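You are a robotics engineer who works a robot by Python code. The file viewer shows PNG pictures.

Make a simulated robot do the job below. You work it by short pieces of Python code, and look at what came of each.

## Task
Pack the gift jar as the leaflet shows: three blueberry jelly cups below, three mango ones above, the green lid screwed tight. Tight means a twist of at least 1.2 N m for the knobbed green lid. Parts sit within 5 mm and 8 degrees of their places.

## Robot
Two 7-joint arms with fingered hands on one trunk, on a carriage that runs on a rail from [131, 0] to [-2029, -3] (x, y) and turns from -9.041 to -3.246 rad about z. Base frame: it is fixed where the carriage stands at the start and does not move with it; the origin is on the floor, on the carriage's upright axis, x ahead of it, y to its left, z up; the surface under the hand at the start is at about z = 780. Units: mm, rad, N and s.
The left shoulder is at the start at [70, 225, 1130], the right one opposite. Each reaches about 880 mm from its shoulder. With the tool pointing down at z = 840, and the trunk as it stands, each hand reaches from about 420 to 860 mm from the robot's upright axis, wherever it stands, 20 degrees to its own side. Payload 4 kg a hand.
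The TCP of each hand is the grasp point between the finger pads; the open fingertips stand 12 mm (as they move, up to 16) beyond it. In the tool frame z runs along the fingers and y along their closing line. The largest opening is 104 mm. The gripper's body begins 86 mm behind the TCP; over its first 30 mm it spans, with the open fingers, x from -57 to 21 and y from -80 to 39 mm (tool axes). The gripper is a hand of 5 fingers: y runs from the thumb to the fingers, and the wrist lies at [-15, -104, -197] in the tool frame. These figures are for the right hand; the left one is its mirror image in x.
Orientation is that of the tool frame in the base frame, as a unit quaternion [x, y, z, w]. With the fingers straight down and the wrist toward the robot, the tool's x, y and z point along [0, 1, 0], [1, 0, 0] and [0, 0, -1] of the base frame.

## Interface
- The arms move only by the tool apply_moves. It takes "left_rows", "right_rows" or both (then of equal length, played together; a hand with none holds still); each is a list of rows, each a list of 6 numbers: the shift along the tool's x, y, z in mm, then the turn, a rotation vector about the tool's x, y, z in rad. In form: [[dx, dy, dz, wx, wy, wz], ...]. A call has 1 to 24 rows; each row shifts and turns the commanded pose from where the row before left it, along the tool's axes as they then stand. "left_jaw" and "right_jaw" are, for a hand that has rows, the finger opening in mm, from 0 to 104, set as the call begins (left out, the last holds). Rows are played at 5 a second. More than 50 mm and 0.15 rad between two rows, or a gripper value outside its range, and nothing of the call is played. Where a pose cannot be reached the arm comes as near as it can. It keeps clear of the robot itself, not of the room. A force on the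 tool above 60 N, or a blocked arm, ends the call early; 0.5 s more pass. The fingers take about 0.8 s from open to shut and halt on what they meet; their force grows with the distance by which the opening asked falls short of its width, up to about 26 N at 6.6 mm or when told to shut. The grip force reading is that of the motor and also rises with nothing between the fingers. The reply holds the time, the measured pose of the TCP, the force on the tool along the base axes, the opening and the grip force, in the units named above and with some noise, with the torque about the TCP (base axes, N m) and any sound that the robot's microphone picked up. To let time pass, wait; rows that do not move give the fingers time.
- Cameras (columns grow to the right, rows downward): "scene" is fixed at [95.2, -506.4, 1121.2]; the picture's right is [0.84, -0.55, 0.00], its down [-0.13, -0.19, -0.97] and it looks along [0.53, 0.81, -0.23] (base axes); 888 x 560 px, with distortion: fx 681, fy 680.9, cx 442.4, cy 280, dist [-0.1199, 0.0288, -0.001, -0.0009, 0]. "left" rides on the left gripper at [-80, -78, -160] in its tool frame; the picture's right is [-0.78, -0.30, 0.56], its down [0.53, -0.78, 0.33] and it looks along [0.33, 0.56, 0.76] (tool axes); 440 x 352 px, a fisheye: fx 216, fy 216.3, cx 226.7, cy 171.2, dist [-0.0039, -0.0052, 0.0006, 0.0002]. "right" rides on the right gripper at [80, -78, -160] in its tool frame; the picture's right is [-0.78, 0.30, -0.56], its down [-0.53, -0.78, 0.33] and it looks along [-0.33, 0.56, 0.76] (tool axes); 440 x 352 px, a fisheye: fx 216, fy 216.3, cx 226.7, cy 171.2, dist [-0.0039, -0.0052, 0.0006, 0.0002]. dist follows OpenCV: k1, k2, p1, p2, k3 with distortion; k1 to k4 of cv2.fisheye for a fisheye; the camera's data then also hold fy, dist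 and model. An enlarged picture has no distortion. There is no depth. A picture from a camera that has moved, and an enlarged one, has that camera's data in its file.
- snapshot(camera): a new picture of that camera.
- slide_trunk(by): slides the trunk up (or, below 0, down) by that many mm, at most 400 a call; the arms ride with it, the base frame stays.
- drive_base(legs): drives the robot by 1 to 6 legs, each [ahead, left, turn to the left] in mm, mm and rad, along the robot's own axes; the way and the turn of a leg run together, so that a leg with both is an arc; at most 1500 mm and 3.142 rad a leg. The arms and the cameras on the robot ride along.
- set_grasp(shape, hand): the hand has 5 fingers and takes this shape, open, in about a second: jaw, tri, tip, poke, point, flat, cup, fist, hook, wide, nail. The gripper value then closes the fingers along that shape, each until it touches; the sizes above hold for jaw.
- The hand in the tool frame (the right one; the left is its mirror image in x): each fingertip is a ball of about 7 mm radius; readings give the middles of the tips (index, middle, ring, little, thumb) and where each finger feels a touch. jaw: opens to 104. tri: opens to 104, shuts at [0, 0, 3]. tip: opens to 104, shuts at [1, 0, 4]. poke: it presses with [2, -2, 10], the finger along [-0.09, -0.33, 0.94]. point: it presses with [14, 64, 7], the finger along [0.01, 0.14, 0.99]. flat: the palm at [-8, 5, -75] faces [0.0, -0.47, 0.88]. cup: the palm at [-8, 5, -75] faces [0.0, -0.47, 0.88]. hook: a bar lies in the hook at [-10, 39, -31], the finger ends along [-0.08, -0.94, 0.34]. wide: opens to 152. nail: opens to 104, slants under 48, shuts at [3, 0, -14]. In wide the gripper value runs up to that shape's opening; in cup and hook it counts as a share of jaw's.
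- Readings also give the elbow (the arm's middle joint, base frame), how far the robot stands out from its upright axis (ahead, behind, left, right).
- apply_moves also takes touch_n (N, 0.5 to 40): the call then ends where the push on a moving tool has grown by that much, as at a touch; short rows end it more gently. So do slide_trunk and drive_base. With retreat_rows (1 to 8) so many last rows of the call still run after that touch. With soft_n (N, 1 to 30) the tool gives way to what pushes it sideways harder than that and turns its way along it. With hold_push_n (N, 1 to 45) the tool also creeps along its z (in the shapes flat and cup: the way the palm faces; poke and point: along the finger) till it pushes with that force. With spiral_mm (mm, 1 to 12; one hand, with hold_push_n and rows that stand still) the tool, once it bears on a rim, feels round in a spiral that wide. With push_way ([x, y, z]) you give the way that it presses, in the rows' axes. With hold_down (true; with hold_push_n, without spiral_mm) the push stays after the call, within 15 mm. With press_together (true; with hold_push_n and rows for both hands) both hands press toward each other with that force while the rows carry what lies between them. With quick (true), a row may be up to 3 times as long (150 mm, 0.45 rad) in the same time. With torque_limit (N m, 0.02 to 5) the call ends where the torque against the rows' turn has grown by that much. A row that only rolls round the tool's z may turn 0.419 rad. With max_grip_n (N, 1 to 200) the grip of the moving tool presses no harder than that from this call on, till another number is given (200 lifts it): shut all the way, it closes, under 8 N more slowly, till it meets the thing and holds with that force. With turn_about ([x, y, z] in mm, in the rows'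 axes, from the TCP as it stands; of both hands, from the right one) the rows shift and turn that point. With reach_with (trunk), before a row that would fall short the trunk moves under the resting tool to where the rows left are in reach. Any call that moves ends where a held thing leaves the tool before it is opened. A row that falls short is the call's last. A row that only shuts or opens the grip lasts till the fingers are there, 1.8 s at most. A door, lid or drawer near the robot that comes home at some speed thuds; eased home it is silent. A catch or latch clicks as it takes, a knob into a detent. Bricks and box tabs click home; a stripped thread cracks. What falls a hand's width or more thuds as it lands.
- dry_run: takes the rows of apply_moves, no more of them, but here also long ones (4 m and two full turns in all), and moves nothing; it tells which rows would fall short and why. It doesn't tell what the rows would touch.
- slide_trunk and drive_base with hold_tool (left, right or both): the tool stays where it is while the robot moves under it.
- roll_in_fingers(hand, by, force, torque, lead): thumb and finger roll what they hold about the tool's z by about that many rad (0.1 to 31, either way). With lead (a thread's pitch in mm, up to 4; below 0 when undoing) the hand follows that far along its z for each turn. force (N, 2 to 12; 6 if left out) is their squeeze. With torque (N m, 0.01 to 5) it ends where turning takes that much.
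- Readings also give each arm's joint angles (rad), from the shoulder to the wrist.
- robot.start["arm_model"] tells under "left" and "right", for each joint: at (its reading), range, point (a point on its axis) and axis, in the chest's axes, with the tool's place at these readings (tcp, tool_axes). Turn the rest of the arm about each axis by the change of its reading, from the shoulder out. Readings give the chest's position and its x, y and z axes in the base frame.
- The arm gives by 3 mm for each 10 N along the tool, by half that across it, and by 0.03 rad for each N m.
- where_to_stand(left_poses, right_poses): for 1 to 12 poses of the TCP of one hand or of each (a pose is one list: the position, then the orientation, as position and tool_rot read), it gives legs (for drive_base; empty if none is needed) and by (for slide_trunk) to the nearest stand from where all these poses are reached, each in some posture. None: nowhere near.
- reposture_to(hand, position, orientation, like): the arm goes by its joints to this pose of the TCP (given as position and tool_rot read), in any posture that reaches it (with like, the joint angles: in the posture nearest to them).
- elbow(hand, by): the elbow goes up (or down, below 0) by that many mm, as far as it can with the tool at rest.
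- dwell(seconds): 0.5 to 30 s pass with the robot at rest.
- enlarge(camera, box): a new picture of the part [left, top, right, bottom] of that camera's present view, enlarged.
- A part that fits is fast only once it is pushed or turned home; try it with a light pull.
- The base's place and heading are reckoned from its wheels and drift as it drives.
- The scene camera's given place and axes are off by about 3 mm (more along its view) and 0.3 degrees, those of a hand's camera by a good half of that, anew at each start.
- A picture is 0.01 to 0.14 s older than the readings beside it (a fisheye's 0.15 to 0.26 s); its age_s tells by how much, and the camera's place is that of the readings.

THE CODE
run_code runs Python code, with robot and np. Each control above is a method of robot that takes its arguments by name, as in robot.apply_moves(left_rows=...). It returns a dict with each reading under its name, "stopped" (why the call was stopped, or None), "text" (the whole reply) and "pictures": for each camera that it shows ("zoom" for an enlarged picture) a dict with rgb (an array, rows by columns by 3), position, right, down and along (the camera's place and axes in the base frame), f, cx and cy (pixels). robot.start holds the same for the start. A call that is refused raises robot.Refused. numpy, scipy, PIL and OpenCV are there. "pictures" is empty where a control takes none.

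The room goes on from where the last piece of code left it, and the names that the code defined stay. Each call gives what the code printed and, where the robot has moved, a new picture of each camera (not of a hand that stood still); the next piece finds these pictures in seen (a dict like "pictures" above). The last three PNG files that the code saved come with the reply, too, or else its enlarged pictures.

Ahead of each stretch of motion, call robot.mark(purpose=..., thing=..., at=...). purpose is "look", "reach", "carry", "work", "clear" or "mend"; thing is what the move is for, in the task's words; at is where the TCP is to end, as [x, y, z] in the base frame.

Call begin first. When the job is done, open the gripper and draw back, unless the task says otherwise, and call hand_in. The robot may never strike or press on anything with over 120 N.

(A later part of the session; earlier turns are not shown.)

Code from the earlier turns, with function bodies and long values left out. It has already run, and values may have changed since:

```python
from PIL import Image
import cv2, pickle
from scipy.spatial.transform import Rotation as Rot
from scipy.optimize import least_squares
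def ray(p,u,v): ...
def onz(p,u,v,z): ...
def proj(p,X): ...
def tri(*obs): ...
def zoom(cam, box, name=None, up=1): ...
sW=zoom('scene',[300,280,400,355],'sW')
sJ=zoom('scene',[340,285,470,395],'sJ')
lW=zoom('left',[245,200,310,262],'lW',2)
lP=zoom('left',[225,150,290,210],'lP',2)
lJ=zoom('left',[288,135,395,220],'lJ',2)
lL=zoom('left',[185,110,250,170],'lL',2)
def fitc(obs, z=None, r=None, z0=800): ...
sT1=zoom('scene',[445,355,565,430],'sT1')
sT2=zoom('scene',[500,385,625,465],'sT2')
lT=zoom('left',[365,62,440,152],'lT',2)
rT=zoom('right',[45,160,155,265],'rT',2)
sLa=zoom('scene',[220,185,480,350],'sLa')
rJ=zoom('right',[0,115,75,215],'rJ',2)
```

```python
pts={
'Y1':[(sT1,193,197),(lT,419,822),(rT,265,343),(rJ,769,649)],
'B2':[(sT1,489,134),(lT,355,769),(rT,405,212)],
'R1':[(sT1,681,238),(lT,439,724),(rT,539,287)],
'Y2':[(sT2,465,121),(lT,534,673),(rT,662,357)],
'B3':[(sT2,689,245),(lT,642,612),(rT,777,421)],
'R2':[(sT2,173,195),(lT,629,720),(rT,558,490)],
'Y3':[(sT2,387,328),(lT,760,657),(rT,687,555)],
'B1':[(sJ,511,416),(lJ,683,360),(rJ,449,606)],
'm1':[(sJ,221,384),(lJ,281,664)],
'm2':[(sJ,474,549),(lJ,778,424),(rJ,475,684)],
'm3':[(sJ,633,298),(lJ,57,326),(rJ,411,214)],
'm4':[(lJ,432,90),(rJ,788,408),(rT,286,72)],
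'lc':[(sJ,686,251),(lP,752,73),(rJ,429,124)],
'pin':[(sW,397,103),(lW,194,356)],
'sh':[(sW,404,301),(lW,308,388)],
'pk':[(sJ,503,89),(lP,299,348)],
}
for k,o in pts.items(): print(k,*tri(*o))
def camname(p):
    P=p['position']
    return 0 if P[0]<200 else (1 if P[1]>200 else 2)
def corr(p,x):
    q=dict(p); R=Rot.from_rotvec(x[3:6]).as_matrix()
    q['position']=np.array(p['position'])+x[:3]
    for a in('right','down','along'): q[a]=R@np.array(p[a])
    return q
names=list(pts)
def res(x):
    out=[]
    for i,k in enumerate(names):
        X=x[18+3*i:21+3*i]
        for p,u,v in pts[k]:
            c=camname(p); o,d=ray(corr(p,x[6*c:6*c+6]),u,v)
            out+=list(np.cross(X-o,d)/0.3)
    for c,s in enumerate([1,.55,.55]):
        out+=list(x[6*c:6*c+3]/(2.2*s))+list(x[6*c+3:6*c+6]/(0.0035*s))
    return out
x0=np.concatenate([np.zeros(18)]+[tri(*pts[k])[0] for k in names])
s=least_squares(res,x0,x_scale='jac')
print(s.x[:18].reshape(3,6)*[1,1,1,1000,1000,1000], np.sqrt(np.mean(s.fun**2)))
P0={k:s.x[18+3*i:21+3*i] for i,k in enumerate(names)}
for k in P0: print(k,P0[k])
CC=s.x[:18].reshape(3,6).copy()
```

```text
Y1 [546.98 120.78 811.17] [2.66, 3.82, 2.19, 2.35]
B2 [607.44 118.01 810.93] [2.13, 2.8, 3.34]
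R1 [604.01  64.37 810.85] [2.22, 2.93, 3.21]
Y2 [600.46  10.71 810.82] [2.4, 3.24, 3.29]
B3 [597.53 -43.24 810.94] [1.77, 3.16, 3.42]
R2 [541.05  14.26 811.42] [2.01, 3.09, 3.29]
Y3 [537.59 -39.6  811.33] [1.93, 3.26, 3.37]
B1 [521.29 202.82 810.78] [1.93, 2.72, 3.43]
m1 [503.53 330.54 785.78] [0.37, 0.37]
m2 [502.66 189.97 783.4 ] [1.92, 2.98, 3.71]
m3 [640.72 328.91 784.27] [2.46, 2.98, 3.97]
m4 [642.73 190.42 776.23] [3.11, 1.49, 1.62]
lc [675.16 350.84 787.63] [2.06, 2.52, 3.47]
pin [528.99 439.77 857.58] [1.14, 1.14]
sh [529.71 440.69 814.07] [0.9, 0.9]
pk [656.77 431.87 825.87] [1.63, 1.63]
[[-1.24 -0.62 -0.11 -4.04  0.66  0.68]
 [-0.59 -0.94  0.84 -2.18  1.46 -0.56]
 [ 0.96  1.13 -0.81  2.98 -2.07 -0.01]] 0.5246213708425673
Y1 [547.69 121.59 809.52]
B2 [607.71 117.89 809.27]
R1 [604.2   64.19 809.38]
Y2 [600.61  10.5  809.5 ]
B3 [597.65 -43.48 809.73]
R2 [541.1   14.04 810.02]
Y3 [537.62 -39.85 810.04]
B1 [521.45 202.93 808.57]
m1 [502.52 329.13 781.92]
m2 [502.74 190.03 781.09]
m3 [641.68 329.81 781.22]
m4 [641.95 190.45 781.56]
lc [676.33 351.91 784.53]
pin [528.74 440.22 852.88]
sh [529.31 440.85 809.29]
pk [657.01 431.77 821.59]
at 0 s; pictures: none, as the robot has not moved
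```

```python
def C(p): return corr(p,CC[camname(p)])
print('white disc',fitc([(C(lW),[(390,149),(638,410),(400,687),(141,420),(560,222),(570,610),(215,615),(250,200)]),(C(sW),[(204,440),(610,420),(400,489),(300,480),(520,472),(540,374)])]))
rA=[(470,207),(374,305),(470,408),(563,310)];rB=[(385,458),(284,560),(385,669),(475,565)];rC=[(228,251),(142,345),(228,443),(313,345)]
sA=[(378,356),(523,349),(455,331),(460,370)];sB=[(403,411),(554,407),(480,387),(480,431)];sC=[(215,395),(365,390),(290,371),(290,416)]
for a,b in [(rA,sB),(rB,sC),(rC,sA)]: print(fitc([(C(lW),a),(C(sW),b)]))
print('inner',fitc([(C(lW),[(470,222),(388,305),(470,392),(549,310)])],z=791))
print('jar',fitc([(C(lJ),[(245,242),(46,420),(250,595),(446,410),(105,300),(390,300),(110,545),(385,545)]),(C(sJ),[(244,105),(589,108),(415,59),(415,153),(300,72),(530,72),(300,140),(530,141)])],z0=870))
print('cup', fitc([(C(lJ),[(680,292),(587,362),(690,430),(780,362)]),(C(sJ),[(437,417),(586,415),(511,389),(511,445)])],z0=815))
for a in [[(510,228),(418,330),(495,405),(590,305)],[(398,453),(306,550),(385,634),(474,535)],[(285,274),(203,370),(270,444),(355,335)]]:
    print('pink ring',fitc([(C(lP),a)],z=791.5))
print('pink tube',fitc([(C(lP),[(303,318),(275,352),(296,378),(323,345)])],z=821.6),fitc([(C(lP),[(303,329),(284,350),(296,366),(316,345)])],z=821.6))
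# lantern
for nm,u,v in [('foot near',339,466),('foot left',258,418),('wood near',362,473),('wood right',566,436)]:
    print(nm,onz(C(sLa),u,v,780))
def atxy(p,u,v,xy):
    o,d=ray(p,u,v); t=((np.array(xy)-o[:2])@d[:2])/(d[:2]@d[:2]); return o+t*d
print(atxy(C(sLa),334,210,[520,555]),atxy(C(sLa),379,45,[565,595]),atxy(C(sLa),513,200,[610,550]))
# leaflet
z1=zoom('scene',[450,160,770,440]);
print('leaflet TR',tri((C(z1),744,66),(C(lT),500,-10)),'BR',tri((C(z1),529,541),(C(lT),553,583)))
print('TL',tri((C(z1),278,22),(C(robot.start['pictures']['left']),193,41)))
print('lid',fitc([(C(lL),[(480,306),(590,390),(605,480),(575,580),(540,640),(350,355),(260,460)]),(C(sJ),[(621,68),(660,42),(700,34),(660,93),(720,102)])],z0=797))
print('knob',fitc([(C(lL),[(350,410),(385,410),(412,470),(395,520),(300,450),(283,480)]),(C(sJ),[(715,14),(755,3),(755,21),(790,19)])],z0=820))
def circ(c,z,r,n=72):
    a=np.linspace(0,2*np.pi,n); return np.stack([c[0]+r*np.cos(a),c[1]+r*np.sin(a),np.full(n,z)],1)
def over(p,curves,name,pts=()):
    im=np.ascontiguousarray(p['rgb'].copy())
    for cu in curves:
        uv=proj(p,cu); cv2.polylines(im,[np.round(uv*8).astype(np.int32)],False,(255,0,0),1,cv2.LINE_AA,3)
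    for X in pts:
        u,v=proj(p,X)[0]; cv2.drawMarker(im,(int(round(u)),int(round(v))),(0,255,255),cv2.MARKER_CROSS,9,1)
    Image.fromarray(im).save(name+'.png')
sJ2=zoom('scene',[355,290,445,375],'sJ2')
```

```text
white disc (array([528.63, 440.33, 782.51,  42.96]), 0.75)
(array([534.37, 416.64, 791.05,  15.56]), 0.36)
(array([505.46, 447.95, 791.06,  15.81]), 0.19)
(array([547.16, 457.24, 790.95,  15.44]), 0.59)
inner (array([534.27, 416.62, 791.  ,  13.39]), 0.06)
jar (array([549.76, 301.3 , 863.28,  48.25]), 1.26)
cup (array([522.06, 203.15, 808.04,  19.35]), 0.4)
pink ring (array([658.98, 406.42, 791.5 ,  15.77]), 0.07)
pink ring (array([633.91, 441.1 , 791.5 ,  15.67]), 0.03)
pink ring (array([676.39, 445.72, 791.5 ,  15.6 ]), 0.3)
pink tube (array([656.81, 431.82, 821.6 ,   4.8 ]), 0.37) (array([656.77, 431.64, 821.6 ,   3.07]), 0.12)
foot near [526.71 544.29 780.  ]
foot left [525.24 652.23 780.  ]
wood near [531.64 526.73 780.  ]
wood right [649.9  529.71 780.  ]
[532.19 549.95 911.02] [577.18 589.63 986.79] [627.51 541.08 908.07]
leaflet TR (array([ 815.55,  -70.96, 1041.15]), [2.04, 2.04]) BR (array([666.26, -66.46, 785.27]), [0.14, 0.14])
TL (array([ 825.17,  348.06, 1043.54]), [1.07, 1.07])
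lid (array([807.93, 497.77, 792.73,  51.58]), 1.0)
knob (array([806.85, 494.89, 814.37,  16.61]), 1.69)
at 0 s; pictures: sJ2.png
```

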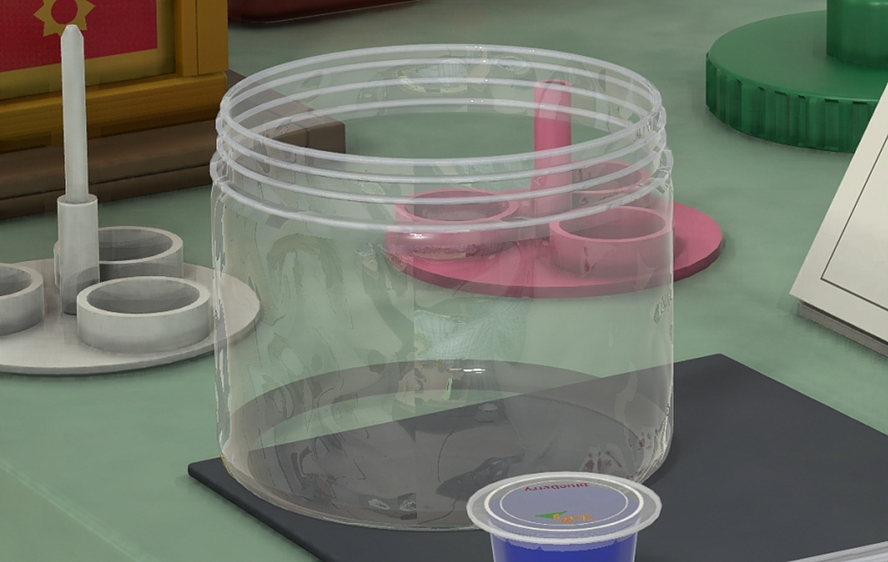

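```python
lJ2=zoom('left',[290,143,360,215],None,2)
J,e=fitc([(C(lJ),[(245,242),(46,420),(446,410),(105,300),(390,300)]),(C(sJ2),[(221,104),(662,104),(440,43),(440,164),(300,56),(580,56),(300,150),(580,150)])],z0=865)
print(J,e)
over(C(sJ2),[circ(J,J[2],J[3]),circ(J,781.5,48)],'o1')
over(C(lJ2),[circ(J,J[2],J[3]),circ(J,J[2],45),circ(J,781.5,48)],'o2')
over(C(rJ),[circ(J,J[2],J[3]),circ(J,781.5,48)],'o3')
```

```text
[550.53 301.31 863.61  47.82] 0.99
at 0 s; pictures: o1.png, o2.png, o3.png
```

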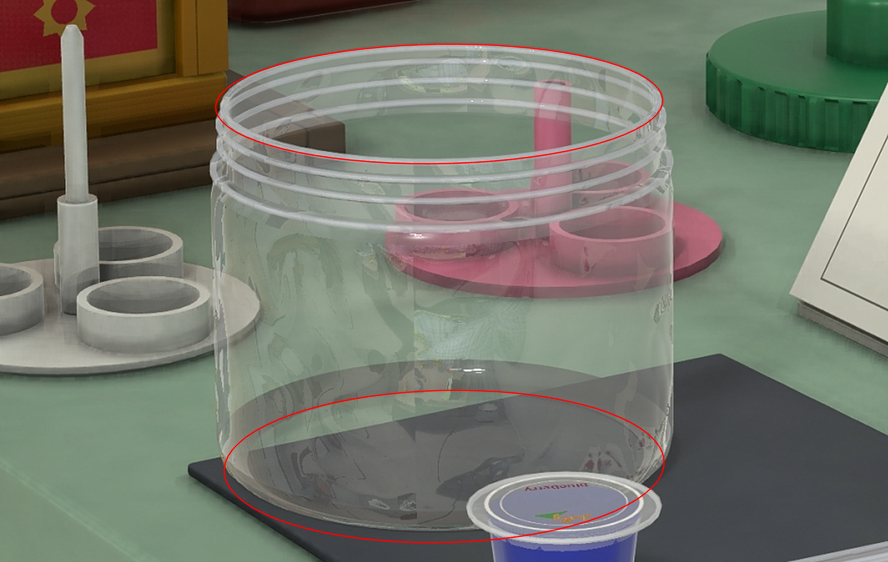

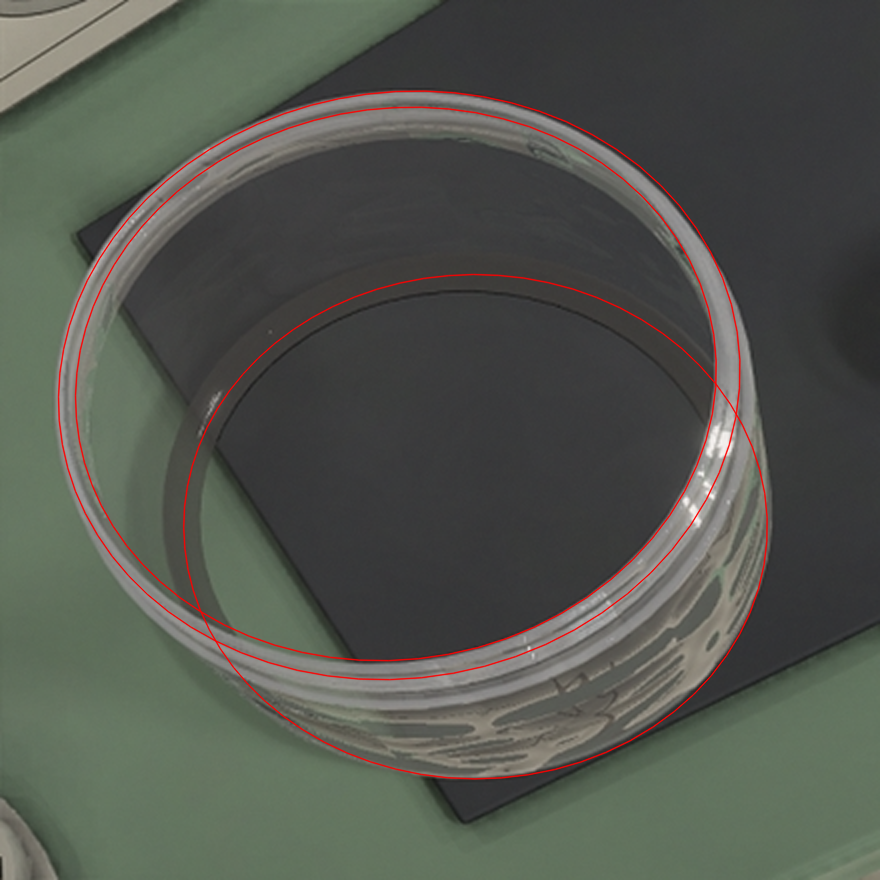

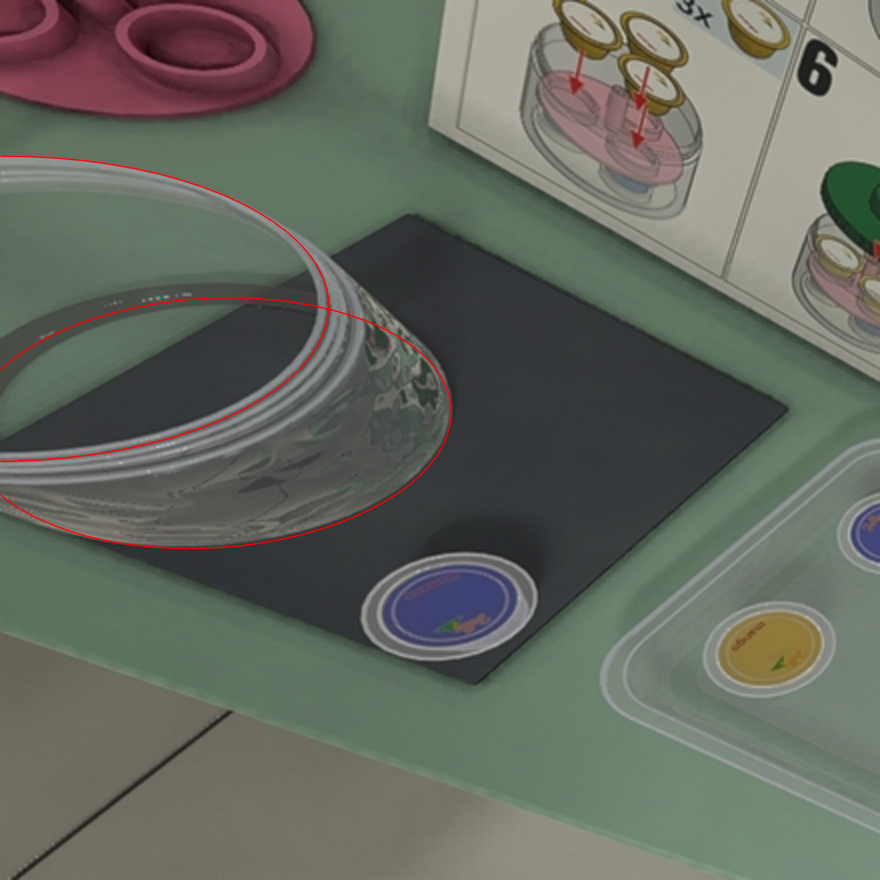

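```python
robot.mark(purpose='reach',thing='white carrier',at=[529,440,848])
r=robot.set_grasp(shape='tip',hand='left')
robot.mark(purpose='reach',thing='blueberry jelly cup',at=[521.5,203,805])
r=robot.set_grasp(shape='tip',hand='right')
print(r['text'])
h1=zoom('scene',[540,20,760,160],'h1')
h2=zoom('scene',[270,110,410,200],'h2')
h3=zoom('right',[170,100,370,300],'h3',2)
```

```text
time_s: 1.8
left_position: [498.5, 392.1, 1035.5]
left_tool_rot: [0.707, 0.707, 0.0, 0.0]
left_contact_force: [-1.3, -0.4, 0.1]
left_moment: [0.02, -0.01, -0.04]
left_finger_gap: 103.8
left_gripper_force: 0.0
left_shape: tip
left_fingertips: [[-1.5, 57.7, 1.7], [8.0, -3.2, -46.9], [26.0, -7.3, -55.6], [35.4, -7.6, -61.9], [0.4, -60.1, 1.0]]
left_joint angles: [0.675, 0.925, 0.038, 2.016, 0.997, -1.89, 0.347]
left_elbow: [213.4, 497.1, 982.9]
right_position: [583.6, -71.0, 1120.0]
right_tool_rot: [0.707, 0.707, 0.0, 0.0]
right_contact_force: [-0.1, 1.0, -0.1]
right_moment: [0.02, -0.02, 0.01]
right_finger_gap: 103.2
right_gripper_force: 0.0
right_shape: tip
right_fingertips: [[1.2, 57.8, 3.3], [-8.9, -3.2, -42.1], [-24.9, -8.7, -51.8], [-36.1, -9.6, -54.5], [0.0, -58.7, 2.3]]
right_joint angles: [1.819, 0.492, -1.337, 1.684, -1.915, 1.646, -2.004]
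right_elbow: [368.4, -368.8, 1209.9]
trunk travel left (down, up): [-625.0, 315.0]
robot x, y, heading: [2.0, 3.8, 0.002]
stands out: [650.0, 2249.0, 575.0, 439.0]
chest position: [0.3, -0.9, 1130.1]
chest axes: [[1.0, 0.0, 0.0], [0.0, 1.0, 0.0], [0.0, 0.0, 1.0]]
at 2 s; pictures: scene, h1.png, h2.png, h3.png
```

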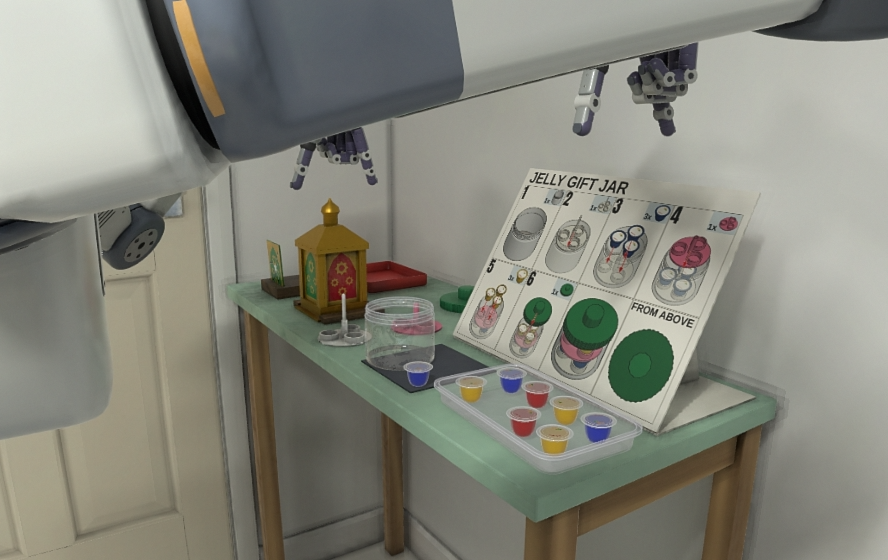

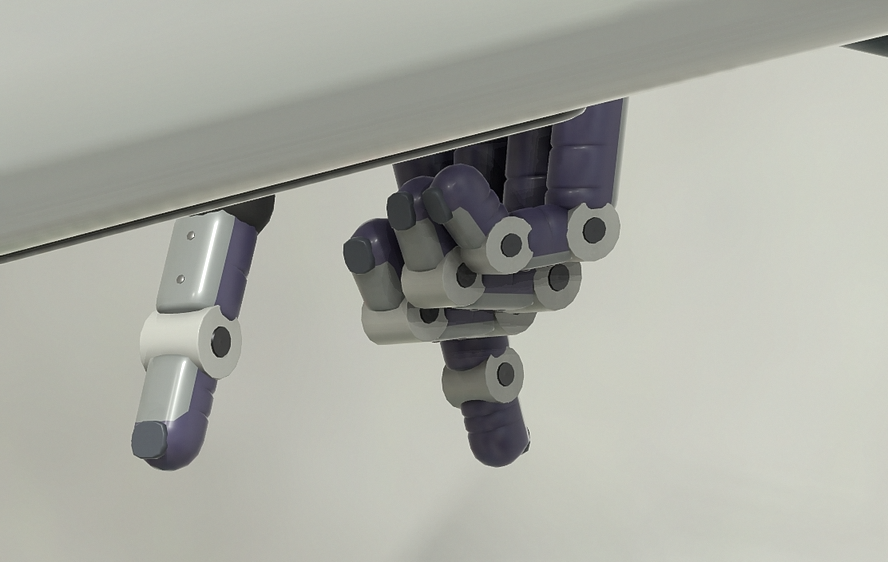

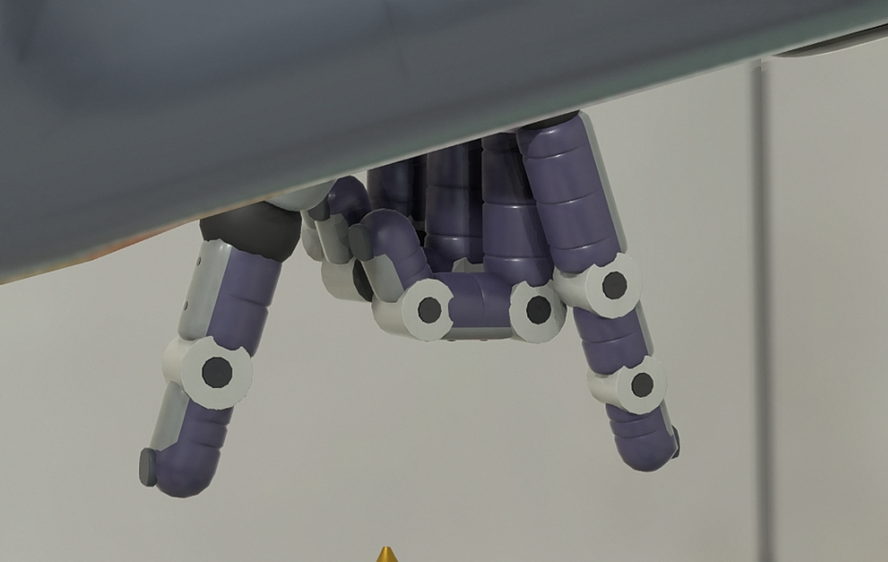

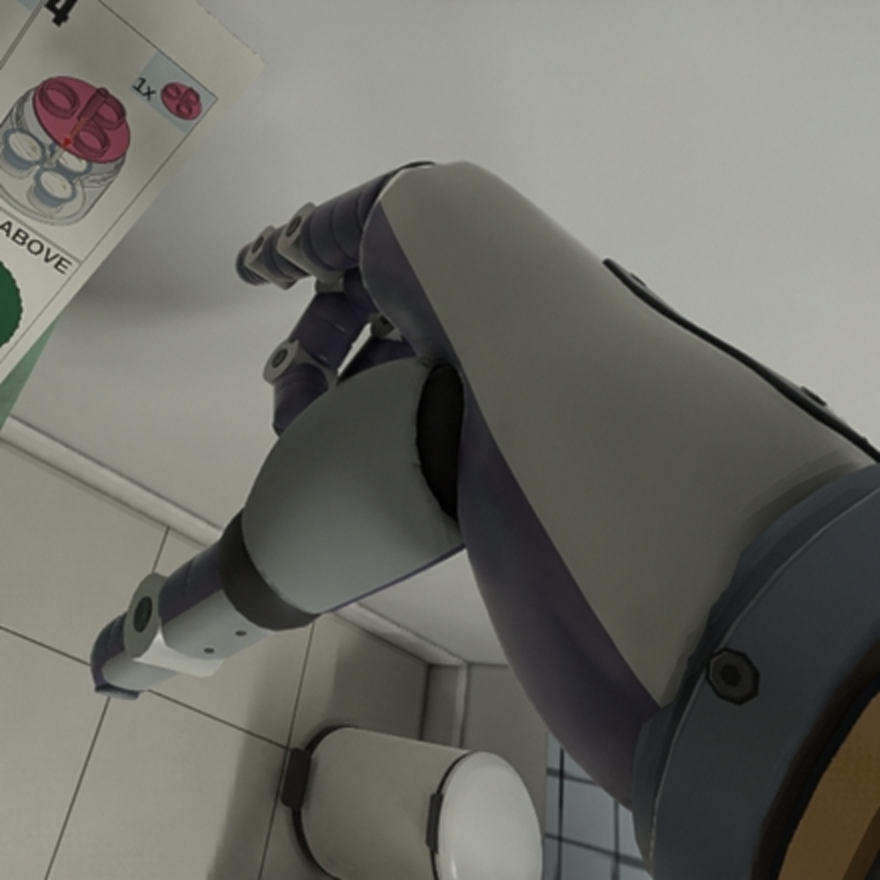

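```python
from scipy.spatial.transform import Slerp
from scipy.interpolate import PchipInterpolator
S={'r':r}
R0=Rot.from_matrix(np.array([[0,1,0],[1,0,0],[0,0,-1.]]).T)
def ori(yaw=0,lean=0,pitch=0):
    return Rot.from_euler('z',yaw,degrees=True)*R0*Rot.from_euler('y',lean,degrees=True)*Rot.from_euler('x',pitch,degrees=True)
def pose(h):
    r=S['r']; return np.array(r[h+'_position'],float),Rot.from_quat(r[h+'_tool_rot'])
def dense(h,wps,start=None,rad=25):
    p,R=start or pose(h)
    P=[p];Q=[R]
    for w in wps:
        P.append(np.array(w[0],float)); Q.append(w[1] if w[1] is not None else Q[-1])
    PP=[P[0]];QQ=[Q[0]]
    for i in range(len(P)-1):
        d=(Q[i].inv()*Q[i+1]).as_rotvec()
        n=max(2,int(max(np.linalg.norm(P[i+1]-P[i]),np.linalg.norm(d)*300)))
        for t in np.linspace(0,1,n+1)[1:]:
            PP.append(P[i]+(P[i+1]-P[i])*t); QQ.append(Q[i]*Rot.from_rotvec(d*t))
    PP=np.array(PP); qq=np.array([q.as_quat() for q in QQ])
    for i in range(1,len(qq)):
        if qq[i]@qq[i-1]<0: qq[i]*=-1
    if len(wps)>1 and rad>0:
        A=np.hstack([PP,qq]);B=A.copy();N=len(A)
        for i in range(N):
            k=min(rad,i,N-1-i); B[i]=A[i-k:i+k+1].mean(0)
        PP=B[:,:3];qq=B[:,3:]
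    return PP,Rot.from_quat(qq)
def mkrows(h,wps,step=35,n=None,start=None,ease=True,rad=25):
    PP,QQ=dense(h,wps,start,rad)
    ds=np.maximum(np.linalg.norm(np.diff(PP,axis=0),axis=1),(QQ[:-1].inv()*QQ[1:]).magnitude()*min(step,45)/0.135)+1e-9
    s=np.concatenate([[0],np.cumsum(ds)]); L=s[-1]
    def prof(n):
        w=np.ones(n)
        if ease and n>=4: w[0]=.55; w[-1]=.35; w[-2]=.75
        return w
    if n is None:
        n=1
        while L/prof(n).sum()>step: n+=1
    w=prof(n); t=np.concatenate([[0],np.cumsum(w)/w.sum()])*L; t[-1]=L
    P=np.stack([np.interp(t,s,PP[:,i]) for i in range(3)],1); Q=Slerp(s,QQ)(t)
    return [[float(x) for x in np.concatenate([Q[i].inv().apply(P[i+1]-P[i]),(Q[i].inv()*Q[i+1]).as_rotvec()])] for i in range(n)]
def show(r,hands=('left','right')):
    print('t',r['time_s'],'stopped',r['stopped'])
    for h in hands:
        print(h,r[h+'_position'],r[h+'_tool_rot'],'F',r[h+'_contact_force'],'M',r[h+'_moment'],'gap',r[h+'_finger_gap'],'grip',r[h+'_gripper_force'])
        print('   tips',r[h+'_fingertips'][0],r[h+'_fingertips'][4],'q',r[h+'_joint angles'],'elbow',r[h+'_elbow'])
    known=('time_s','stopped','text','pictures','trunk travel left (down, up)','robot x, y, heading','stands out','chest position','chest axes')
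    for k in r:
        if k not in known and not any(k==h+'_'+s for h in('left','right') for s in('position','tool_rot','contact_force','moment','finger_gap','gripper_force','shape','fingertips','joint angles','elbow')): print('  ',k,r[k])
    for l in r['text'].split('\n'):
        if l.split(':')[0] not in r: print('  >',l)
def go(h,wps,jaw=None,step=35,n=None,hold=0,ease=True,rad=25,quiet=False,**kw):
    rows=mkrows(h,wps,step,n,ease=ease,rad=rad)+[[0.]*6]*hold
    for i in range(0,len(rows),24):
        a={h+'_rows':rows[i:i+24]}
        if jaw is not None and i==0: a[h+'_jaw']=jaw
        r=robot.apply_moves(**a,**kw); S['r']=r
        if r['stopped']: break
    if not quiet: show(r,(h,))
    return r
def box(cam,X,half,pic=None):
    p=pic or robot.snapshot(camera=cam)['pictures'][cam]
    u,v=proj(p,X)[0]; H,W=p['rgb'].shape[:2]
    hx=half*(1.58 if cam=='scene' else 1)
    return [max(0,u-hx),max(0,v-half),min(W,u+hx),min(H,v+half)]
robot.mark(purpose='reach',thing='white carrier',at=[529,440,846])
r=go('left',[([529,440,885],ori(0))],jaw=40,step=35)
a1=zoom('scene',box('scene',[529,440,905],62),'a1')
a2=zoom('left',box('left',[529,440,880],65),'a2',2)
```

```text
t 3.5 stopped None
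left [528.5, 440.5, 884.3] [0.707, 0.707, 0.0, 0.0] F [1.3, 0.3, -0.6] M [0.01, 0.0, 0.02] gap 40.5 grip 0.1
   tips [-0.3, 27.2, 3.3] [0.5, -28.2, 2.8] q [0.248, 0.96, 0.066, 1.862, 0.913, -1.401, 0.204] elbow [136.8, 503.2, 950.4]
   left joints allow a turn about the tool's z of [3.142, -2.618]
at 4 s; pictures: scene, left, a1.png, a2.png
```

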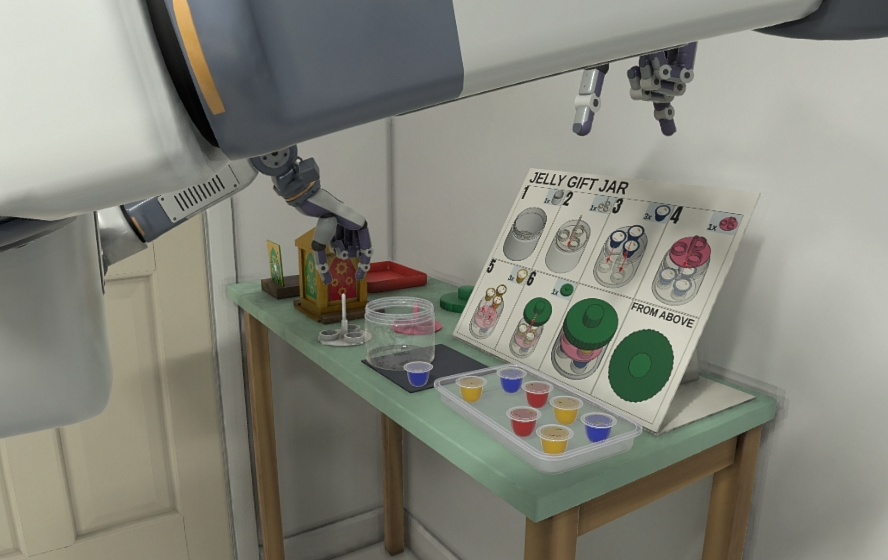

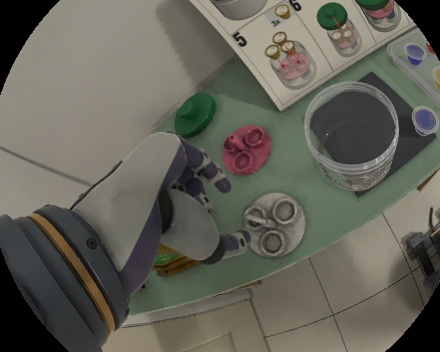

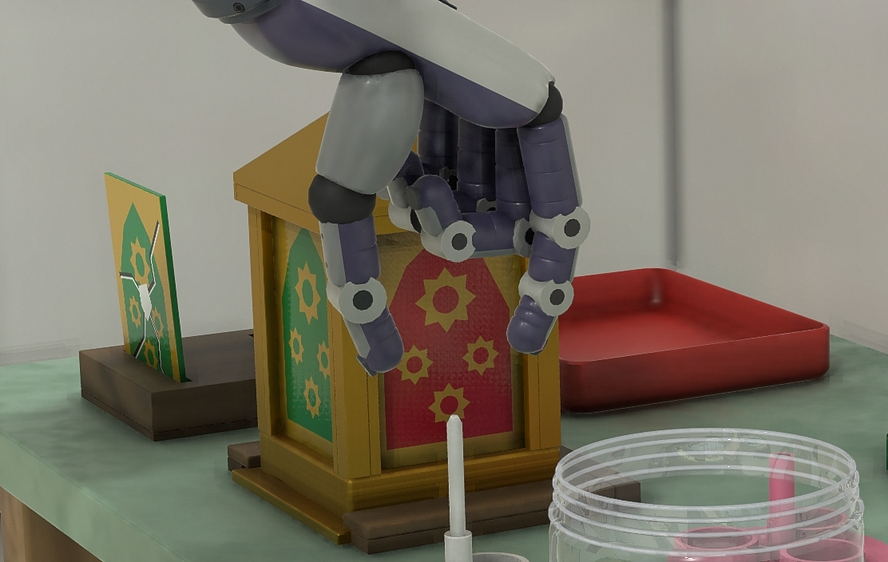

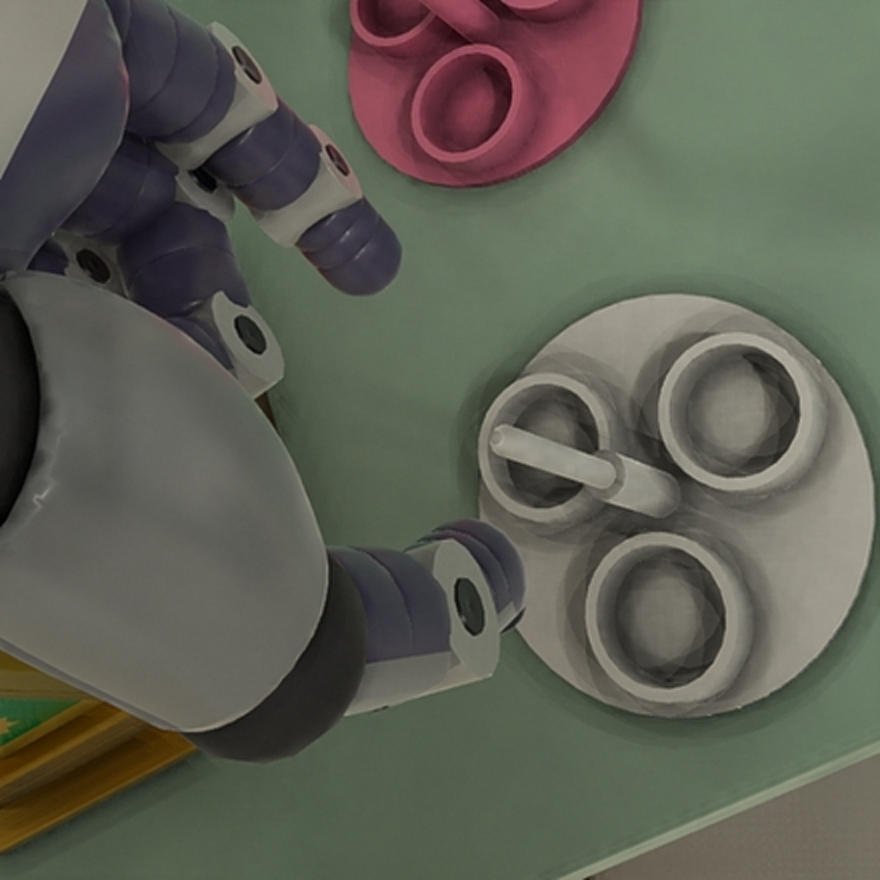

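```python
def camR(p): return np.array([p['right'],p['down'],p['along']],float).T
st=robot.start['pictures']
CAL={}
for nm,i in (('scene',0),('left',1),('right',2)):
    M=camR(st[nm]); CAL[nm]=np.concatenate([M.T@CC[i][:3],M.T@CC[i][3:]])
def cor(p,cam,x=None):
    x=CAL[cam] if x is None else x
    M=camR(p); return corr(p,np.concatenate([M@x[:3],M@x[3:]]))
p_,R_=pose('left')
A1=cor(a1,'scene');A2=cor(a2,'left')
for nm,u,v in [('thIP',(362,299),(468,606)),('ixDIP',(557,297),(338,159)),('ixPIP',(571,227),(248,65)),('midDIP',(459,241),(250,335)),('midPIP',(530,236),(204,181)),('thtip',(385,352),(485,560)),('ixtip',(527,333),(364,258)),('pin',(455,416),(497,437)),('thMCP',(342,197),(270,650))]:
    X,e=tri((A1,*u),(A2,*v)); print(nm,X,R_.inv().apply(X-p_),e)
print(S['r']['left_fingertips'])
print('pin ll',tri((A2,497,437),(cor(lW,'left'),194,356)), onz(A2,497,437,852.9))
print(fitc([(A2,[(672,294),(875,520),(690,716),(790,340),(820,655),(560,670),(560,335)])],z=782.5))
for t in S['r']['left_fingertips']: print(proj(A1,p_+R_.apply(t)),proj(A2,p_+R_.apply(t)))
a3=zoom('scene',box('scene',[529,440,915],40),'a3')
a4=zoom('left',box('left',[700,440,800],60),'a4',2)
a5=zoom('left',box('left',[550,301,840],62),'a5',2)
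```

```text
thIP [493.48 433.78 899.87] [ -6.72 -35.02 -15.57] [0.18, 0.18]
ixDIP [566.68 433.26 892.06] [-7.24 38.18 -7.76] [0.1, 0.1]
ixPIP [571.04 429.8  917.16] [-10.7   42.54 -32.86] [0.1, 0.1]
midDIP [534.9  444.49 913.51] [  3.99   6.4  -29.21] [0.12, 0.12]
midPIP [562.73 445.65 912.08] [  5.15  34.23 -27.78] [0.12, 0.12]
thtip [503.77 439.32 879.1 ] [ -1.18 -24.73   5.2 ] [0.1, 0.1]
ixtip [557.98 441.37 878.32] [ 0.87 29.48  5.98] [0.56, 0.56]
pin [529.9  441.92 852.15] [ 1.42  1.4  32.15] [0.23, 0.23]
thMCP [489.43 439.23 934.33] [ -1.27 -39.07 -50.03] [0.78, 0.78]
[[-0.3, 27.2, 3.3], [9.3, -3.7, -46.7], [26.0, -7.3, -55.6], [35.4, -7.6, -61.9], [0.5, -28.2, 2.8]]
pin ll (array([524.23, 435.83, 865.94]), [0.41, 0.41]) [529.37 441.67 852.9 ]
(array([529.09, 441.22, 782.5 ,  42.66]), 0.44)
[[520.91 327.82]] [[363.7  257.93]]
[[423.61 192.05]] [[147.67 393.2 ]]
[[393.   160.57]] [[  1.67 471.78]]
[[380.45 139.01]] [[-93.79 502.52]]
[[373.51 345.59]] [[475.44 588.1 ]]
at 4 s; pictures: a3.png, a4.png, a5.png
```

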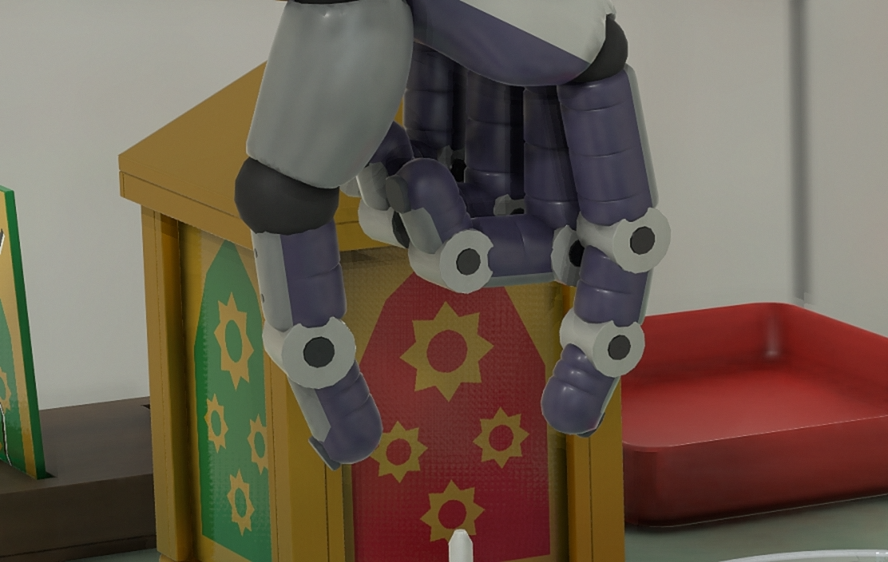

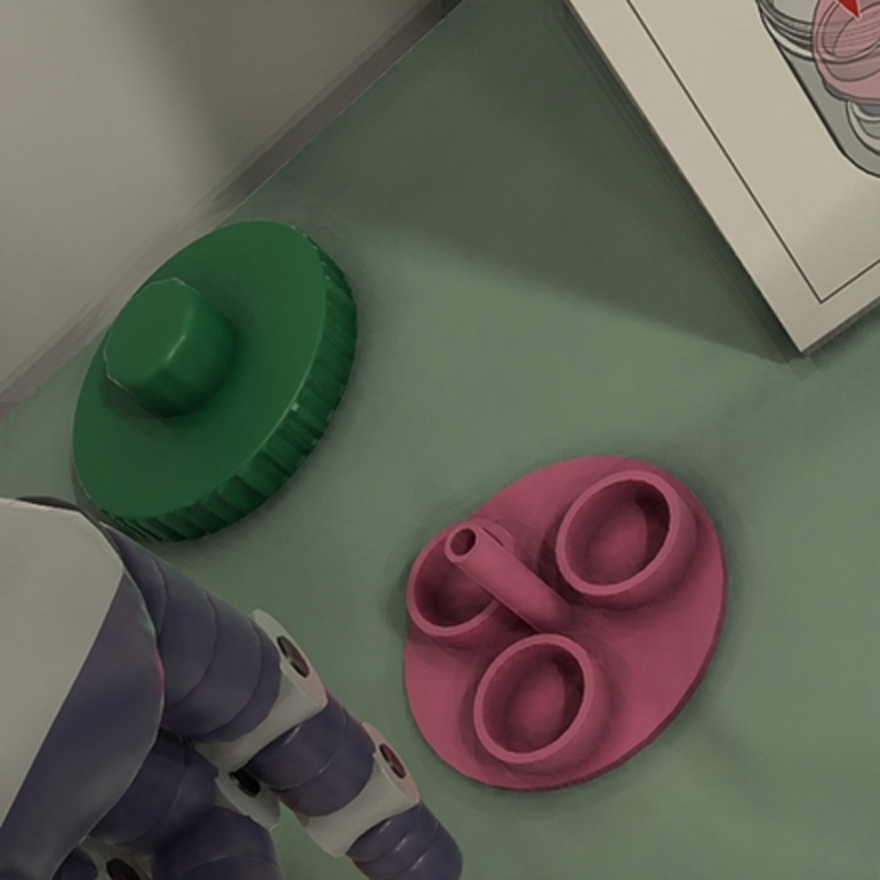

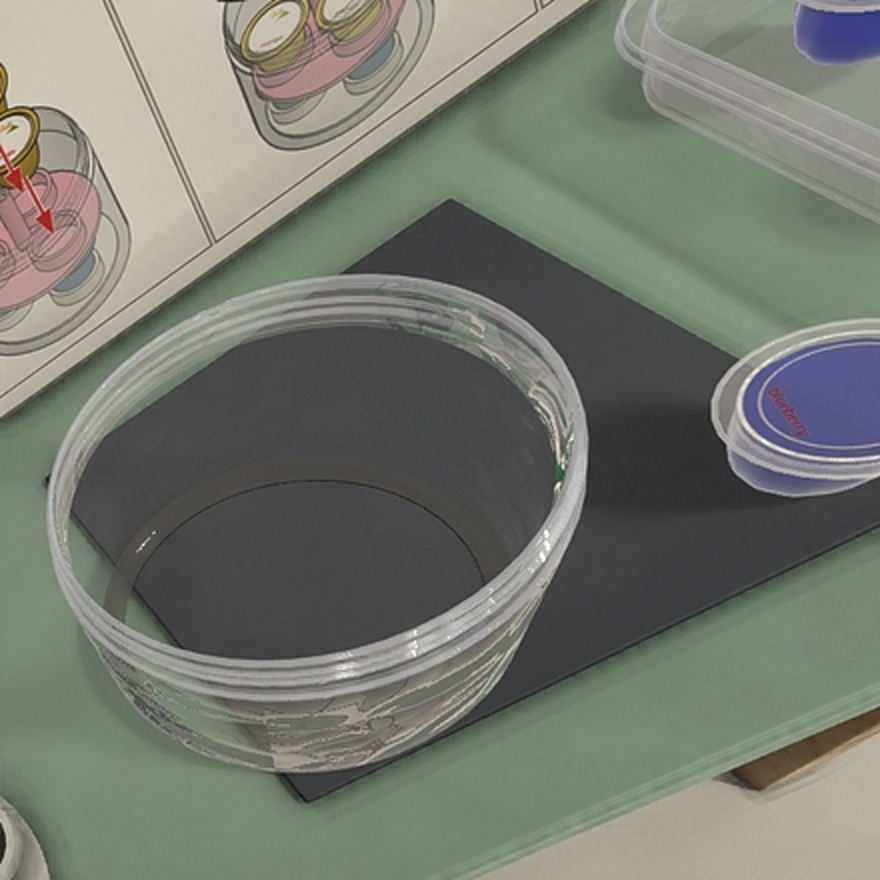

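```python
def ball(p,X,r,n=48):
    d=np.array(X)-p['position']; d/=np.linalg.norm(d); a=np.cross(d,[0,0,1.]); a/=np.linalg.norm(a); b=np.cross(d,a)
    t=np.linspace(0,2*np.pi,n); return np.array(X)+r*(np.outer(np.cos(t),a)+np.outer(np.sin(t),b))
def tipsW(h):
    p,R=pose(h); T=S['r'][h+'_fingertips']; return [p+R.apply(T[0]),p+R.apply(T[4])]
S['r']=robot.dwell(seconds=0.5) if False else S['r']
b1=cor(zoom('scene',box('scene',[529,440,875],24)),'scene')
over(b1,[ball(b1,X,7) for X in tipsW('left')],'o1',[[528.74,440.22,852.88]])
b2=cor(zoom('left',box('left',[529,440,878],42),None,2),'left')
over(b2,[ball(b2,X,7) for X in tipsW('left')],'o2',[[528.74,440.22,852.88]])
for i in range(3):
    q=robot.snapshot(camera='left'); print({k:v for k,v in q.items() if k not in('pictures','text')}, q['pictures']['left']['position'])
```

```text
{'stopped': None, 'taken': ''} [ 451.9  362.2 1044.6]
{'stopped': None, 'taken': ''} [ 451.9  362.2 1044.6]
{'stopped': None, 'taken': ''} [ 451.9  362.2 1044.6]
at 4 s; pictures: o1.png, o2.png
```

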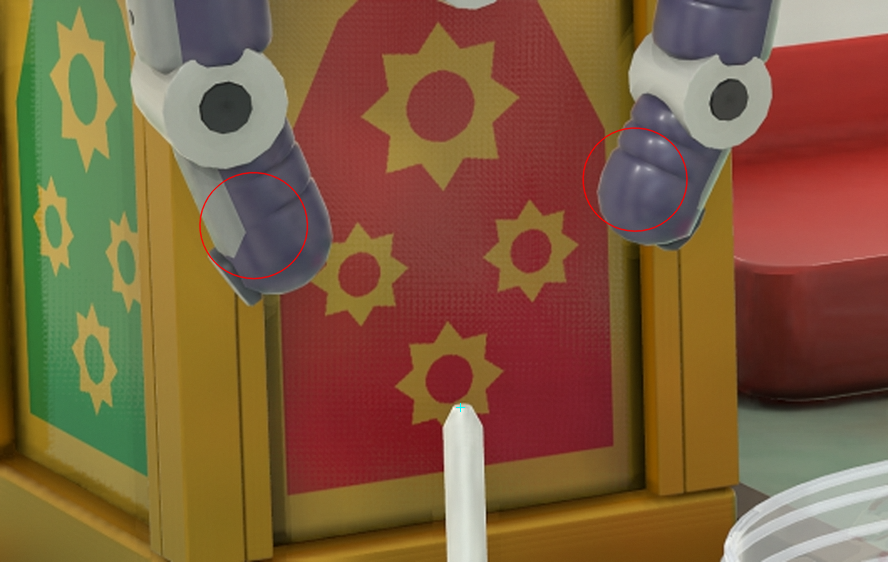

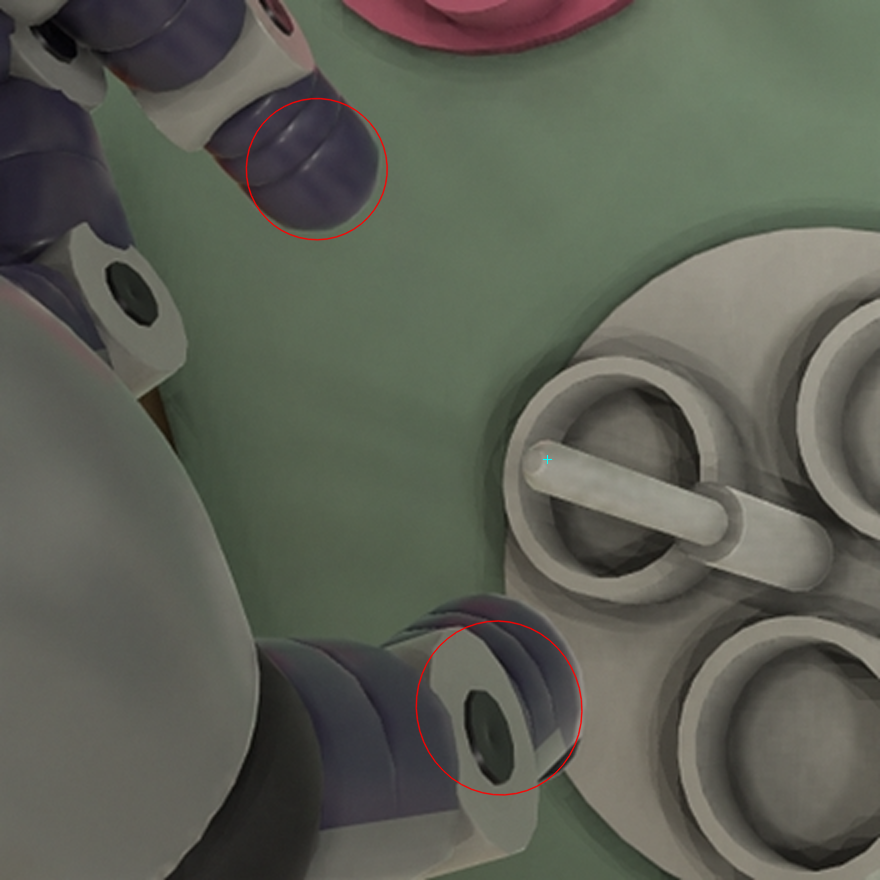

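```python
th,e1=tri((b1,277,241),(b2,497,680)); ix,e2=tri((b1,650,196),(b2,312,163)); pn,e3=tri((b1,463,405),(b2,535,462))
print(th,ix,pn,e1,e2,e3,'mid',(th+ix)/2,'pin-mid',pn-(th+ix)/2)
mid=(th+ix)/2
A3=cor(a3,'scene')
for nm,u,v in [('thIP',(318,352),(468,606)),('ixDIP',(619,347),(338,159)),('ixPIP',(642,240),(248,65)),('midDIP',(467,262),(250,335))]:
    X,e=tri((A3,*u),(A2,*v)); print(nm,R_.inv().apply(X-mid),e)
# capsule / disc model, left hand, origin at the middle between the tip centres, opening 40
def handpts(op):
    k=(op-40.5)/2
    P=[]
    rng=np.random.default_rng(0); U=rng.normal(size=(300,3)); U/=np.linalg.norm(U,axis=1)[:,None]
    def cap(a,b,r):
        for t in np.linspace(0,1,8): P.append(np.array(a)*(1-t)+np.array(b)*t+r*U)
    def disc(c,r,w):
        t=np.linspace(0,2*np.pi,30)
        for x in(-w,0,w): P.append(np.array(c)+np.stack([np.full(30,x),r*np.cos(t),r*np.sin(t)],1))
    tt=[0,-27.2-k,0];ip=[0.5,-37.3-.75*k,-21];mc=[0,-41-.4*k,-55]
    it=[0,27.2+k,0];dp=[-1,36+.7*k,-13.3];pp=[-4,40.3+.4*k,-38.4];mp=[-7,36,-82]
    cap(tt,ip,7);cap(ip,mc,8);cap(mc,mc,11);disc(ip,8.2,7.5)
    cap(it,dp,6.7);cap(dp,pp,6.5);cap(pp,mp,7.5);disc(dp,6.3,6.5);disc(pp,7,7)
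    cap([10.5,4,-35],[11.5,32,-33],7.5);cap([27,0,-43],[27,30,-42],7.5);cap([40,0,-51],[42,24,-51],7.5);cap([10.5,4,-35],[9,-3.5,-49],7)
    return np.vstack(P)
def depth(op,lean,dyaw=0,Rin=45.3,rad=24.2,marg=0.5):
    H=handpts(op); H=H*[1,1,-1]
    H=Rot.from_euler('y',lean,degrees=True).apply(H); H=Rot.from_euler('z',dyaw,degrees=True).apply(H)
    d=np.hypot(H[:,0]-np.sign(lean+1e-6)*rad,H[:,1])
    return H[d>Rin-marg,2].min()
for op in(36,42,45):
    print(op,[(l,round(max(depth(op,l,y) for y in(-10,-5,0,5,10)),1),round(depth(op,l),1)) for l in(-50,-40,-30,-15,0,15,30)])
```

```text
[503.46 441.53 878.73] [558.66 441.95 877.84] [529.55 441.65 852.55] [0.29, 0.29] [0.11, 0.11] [0.29, 0.29] mid [531.06 441.74 878.28] pin-mid [ -1.51  -0.09 -25.73]
thIP [ -7.74 -37.43 -21.13] [0.19, 0.19]
ixDIP [ -8.5   35.61 -13.81] [0.09, 0.09]
ixPIP [-11.75  40.37 -38.53] [0.04, 0.04]
midDIP [  2.96   3.91 -34.91] [0.0, 0.0]
36 [(-50, np.float64(13.5), np.float64(13.5)), (-40, np.float64(10.0), np.float64(10.0)), (-30, np.float64(9.8), np.float64(9.4)), (-15, np.float64(8.1), np.float64(8.1)), (0, np.float64(4.5), np.float64(4.5)), (15, np.float64(6.6), np.float64(6.6)), (30, np.float64(10.4), np.float64(9.4))]
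42 [(-50, np.float64(5.3), np.float64(5.3)), (-40, np.float64(5.9), np.float64(5.9)), (-30, np.float64(5.4), np.float64(5.4)), (-15, np.float64(3.5), np.float64(3.5)), (0, np.float64(0.7), np.float64(0.7)), (15, np.float64(2.3), np.float64(2.3)), (30, np.float64(3.5), np.float64(3.5))]
45 [(-50, np.float64(-1.6), np.float64(-1.6)), (-40, np.float64(-1.1), np.float64(-1.1)), (-30, np.float64(-1.0), np.float64(-1.0)), (-15, np.float64(-0.4), np.float64(-0.4)), (0, np.float64(-1.3), np.float64(-1.3)), (15, np.float64(-1.1), np.float64(-1.1)), (30, np.float64(-1.2), np.float64(-1.2))]
at 4 s; pictures: none, as the robot has not moved
```

```python
p,R=pose('left')
r=go('left',[(p+[-1.5,0.6,-34.5],ori(0))],jaw=14,step=12,hold=1)
b1=cor(zoom('scene',box('scene',[529,440,850],22),'b1'),'scene')
b2=cor(zoom('left',box('left',[529,440,845],30),'b2',2),'left')
```

```text
t 4.8 stopped None
left [528.5, 441.7, 849.3] [0.707, 0.707, 0.0, 0.0] F [-0.4, 0.4, 0.4] M [0.02, 0.01, 0.0] gap 10.7 grip 0.0
   tips [-3.1, 2.7, 1.5] [-1.0, -5.9, 0.0] q [0.18, 0.93, 0.066, 1.845, 0.874, -1.328, 0.185] elbow [128.2, 497.4, 935.5]
   left joints allow a turn about the tool's z of [3.142, -1.222]
at 5 s; pictures: scene, left, b1.png, b2.png
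```

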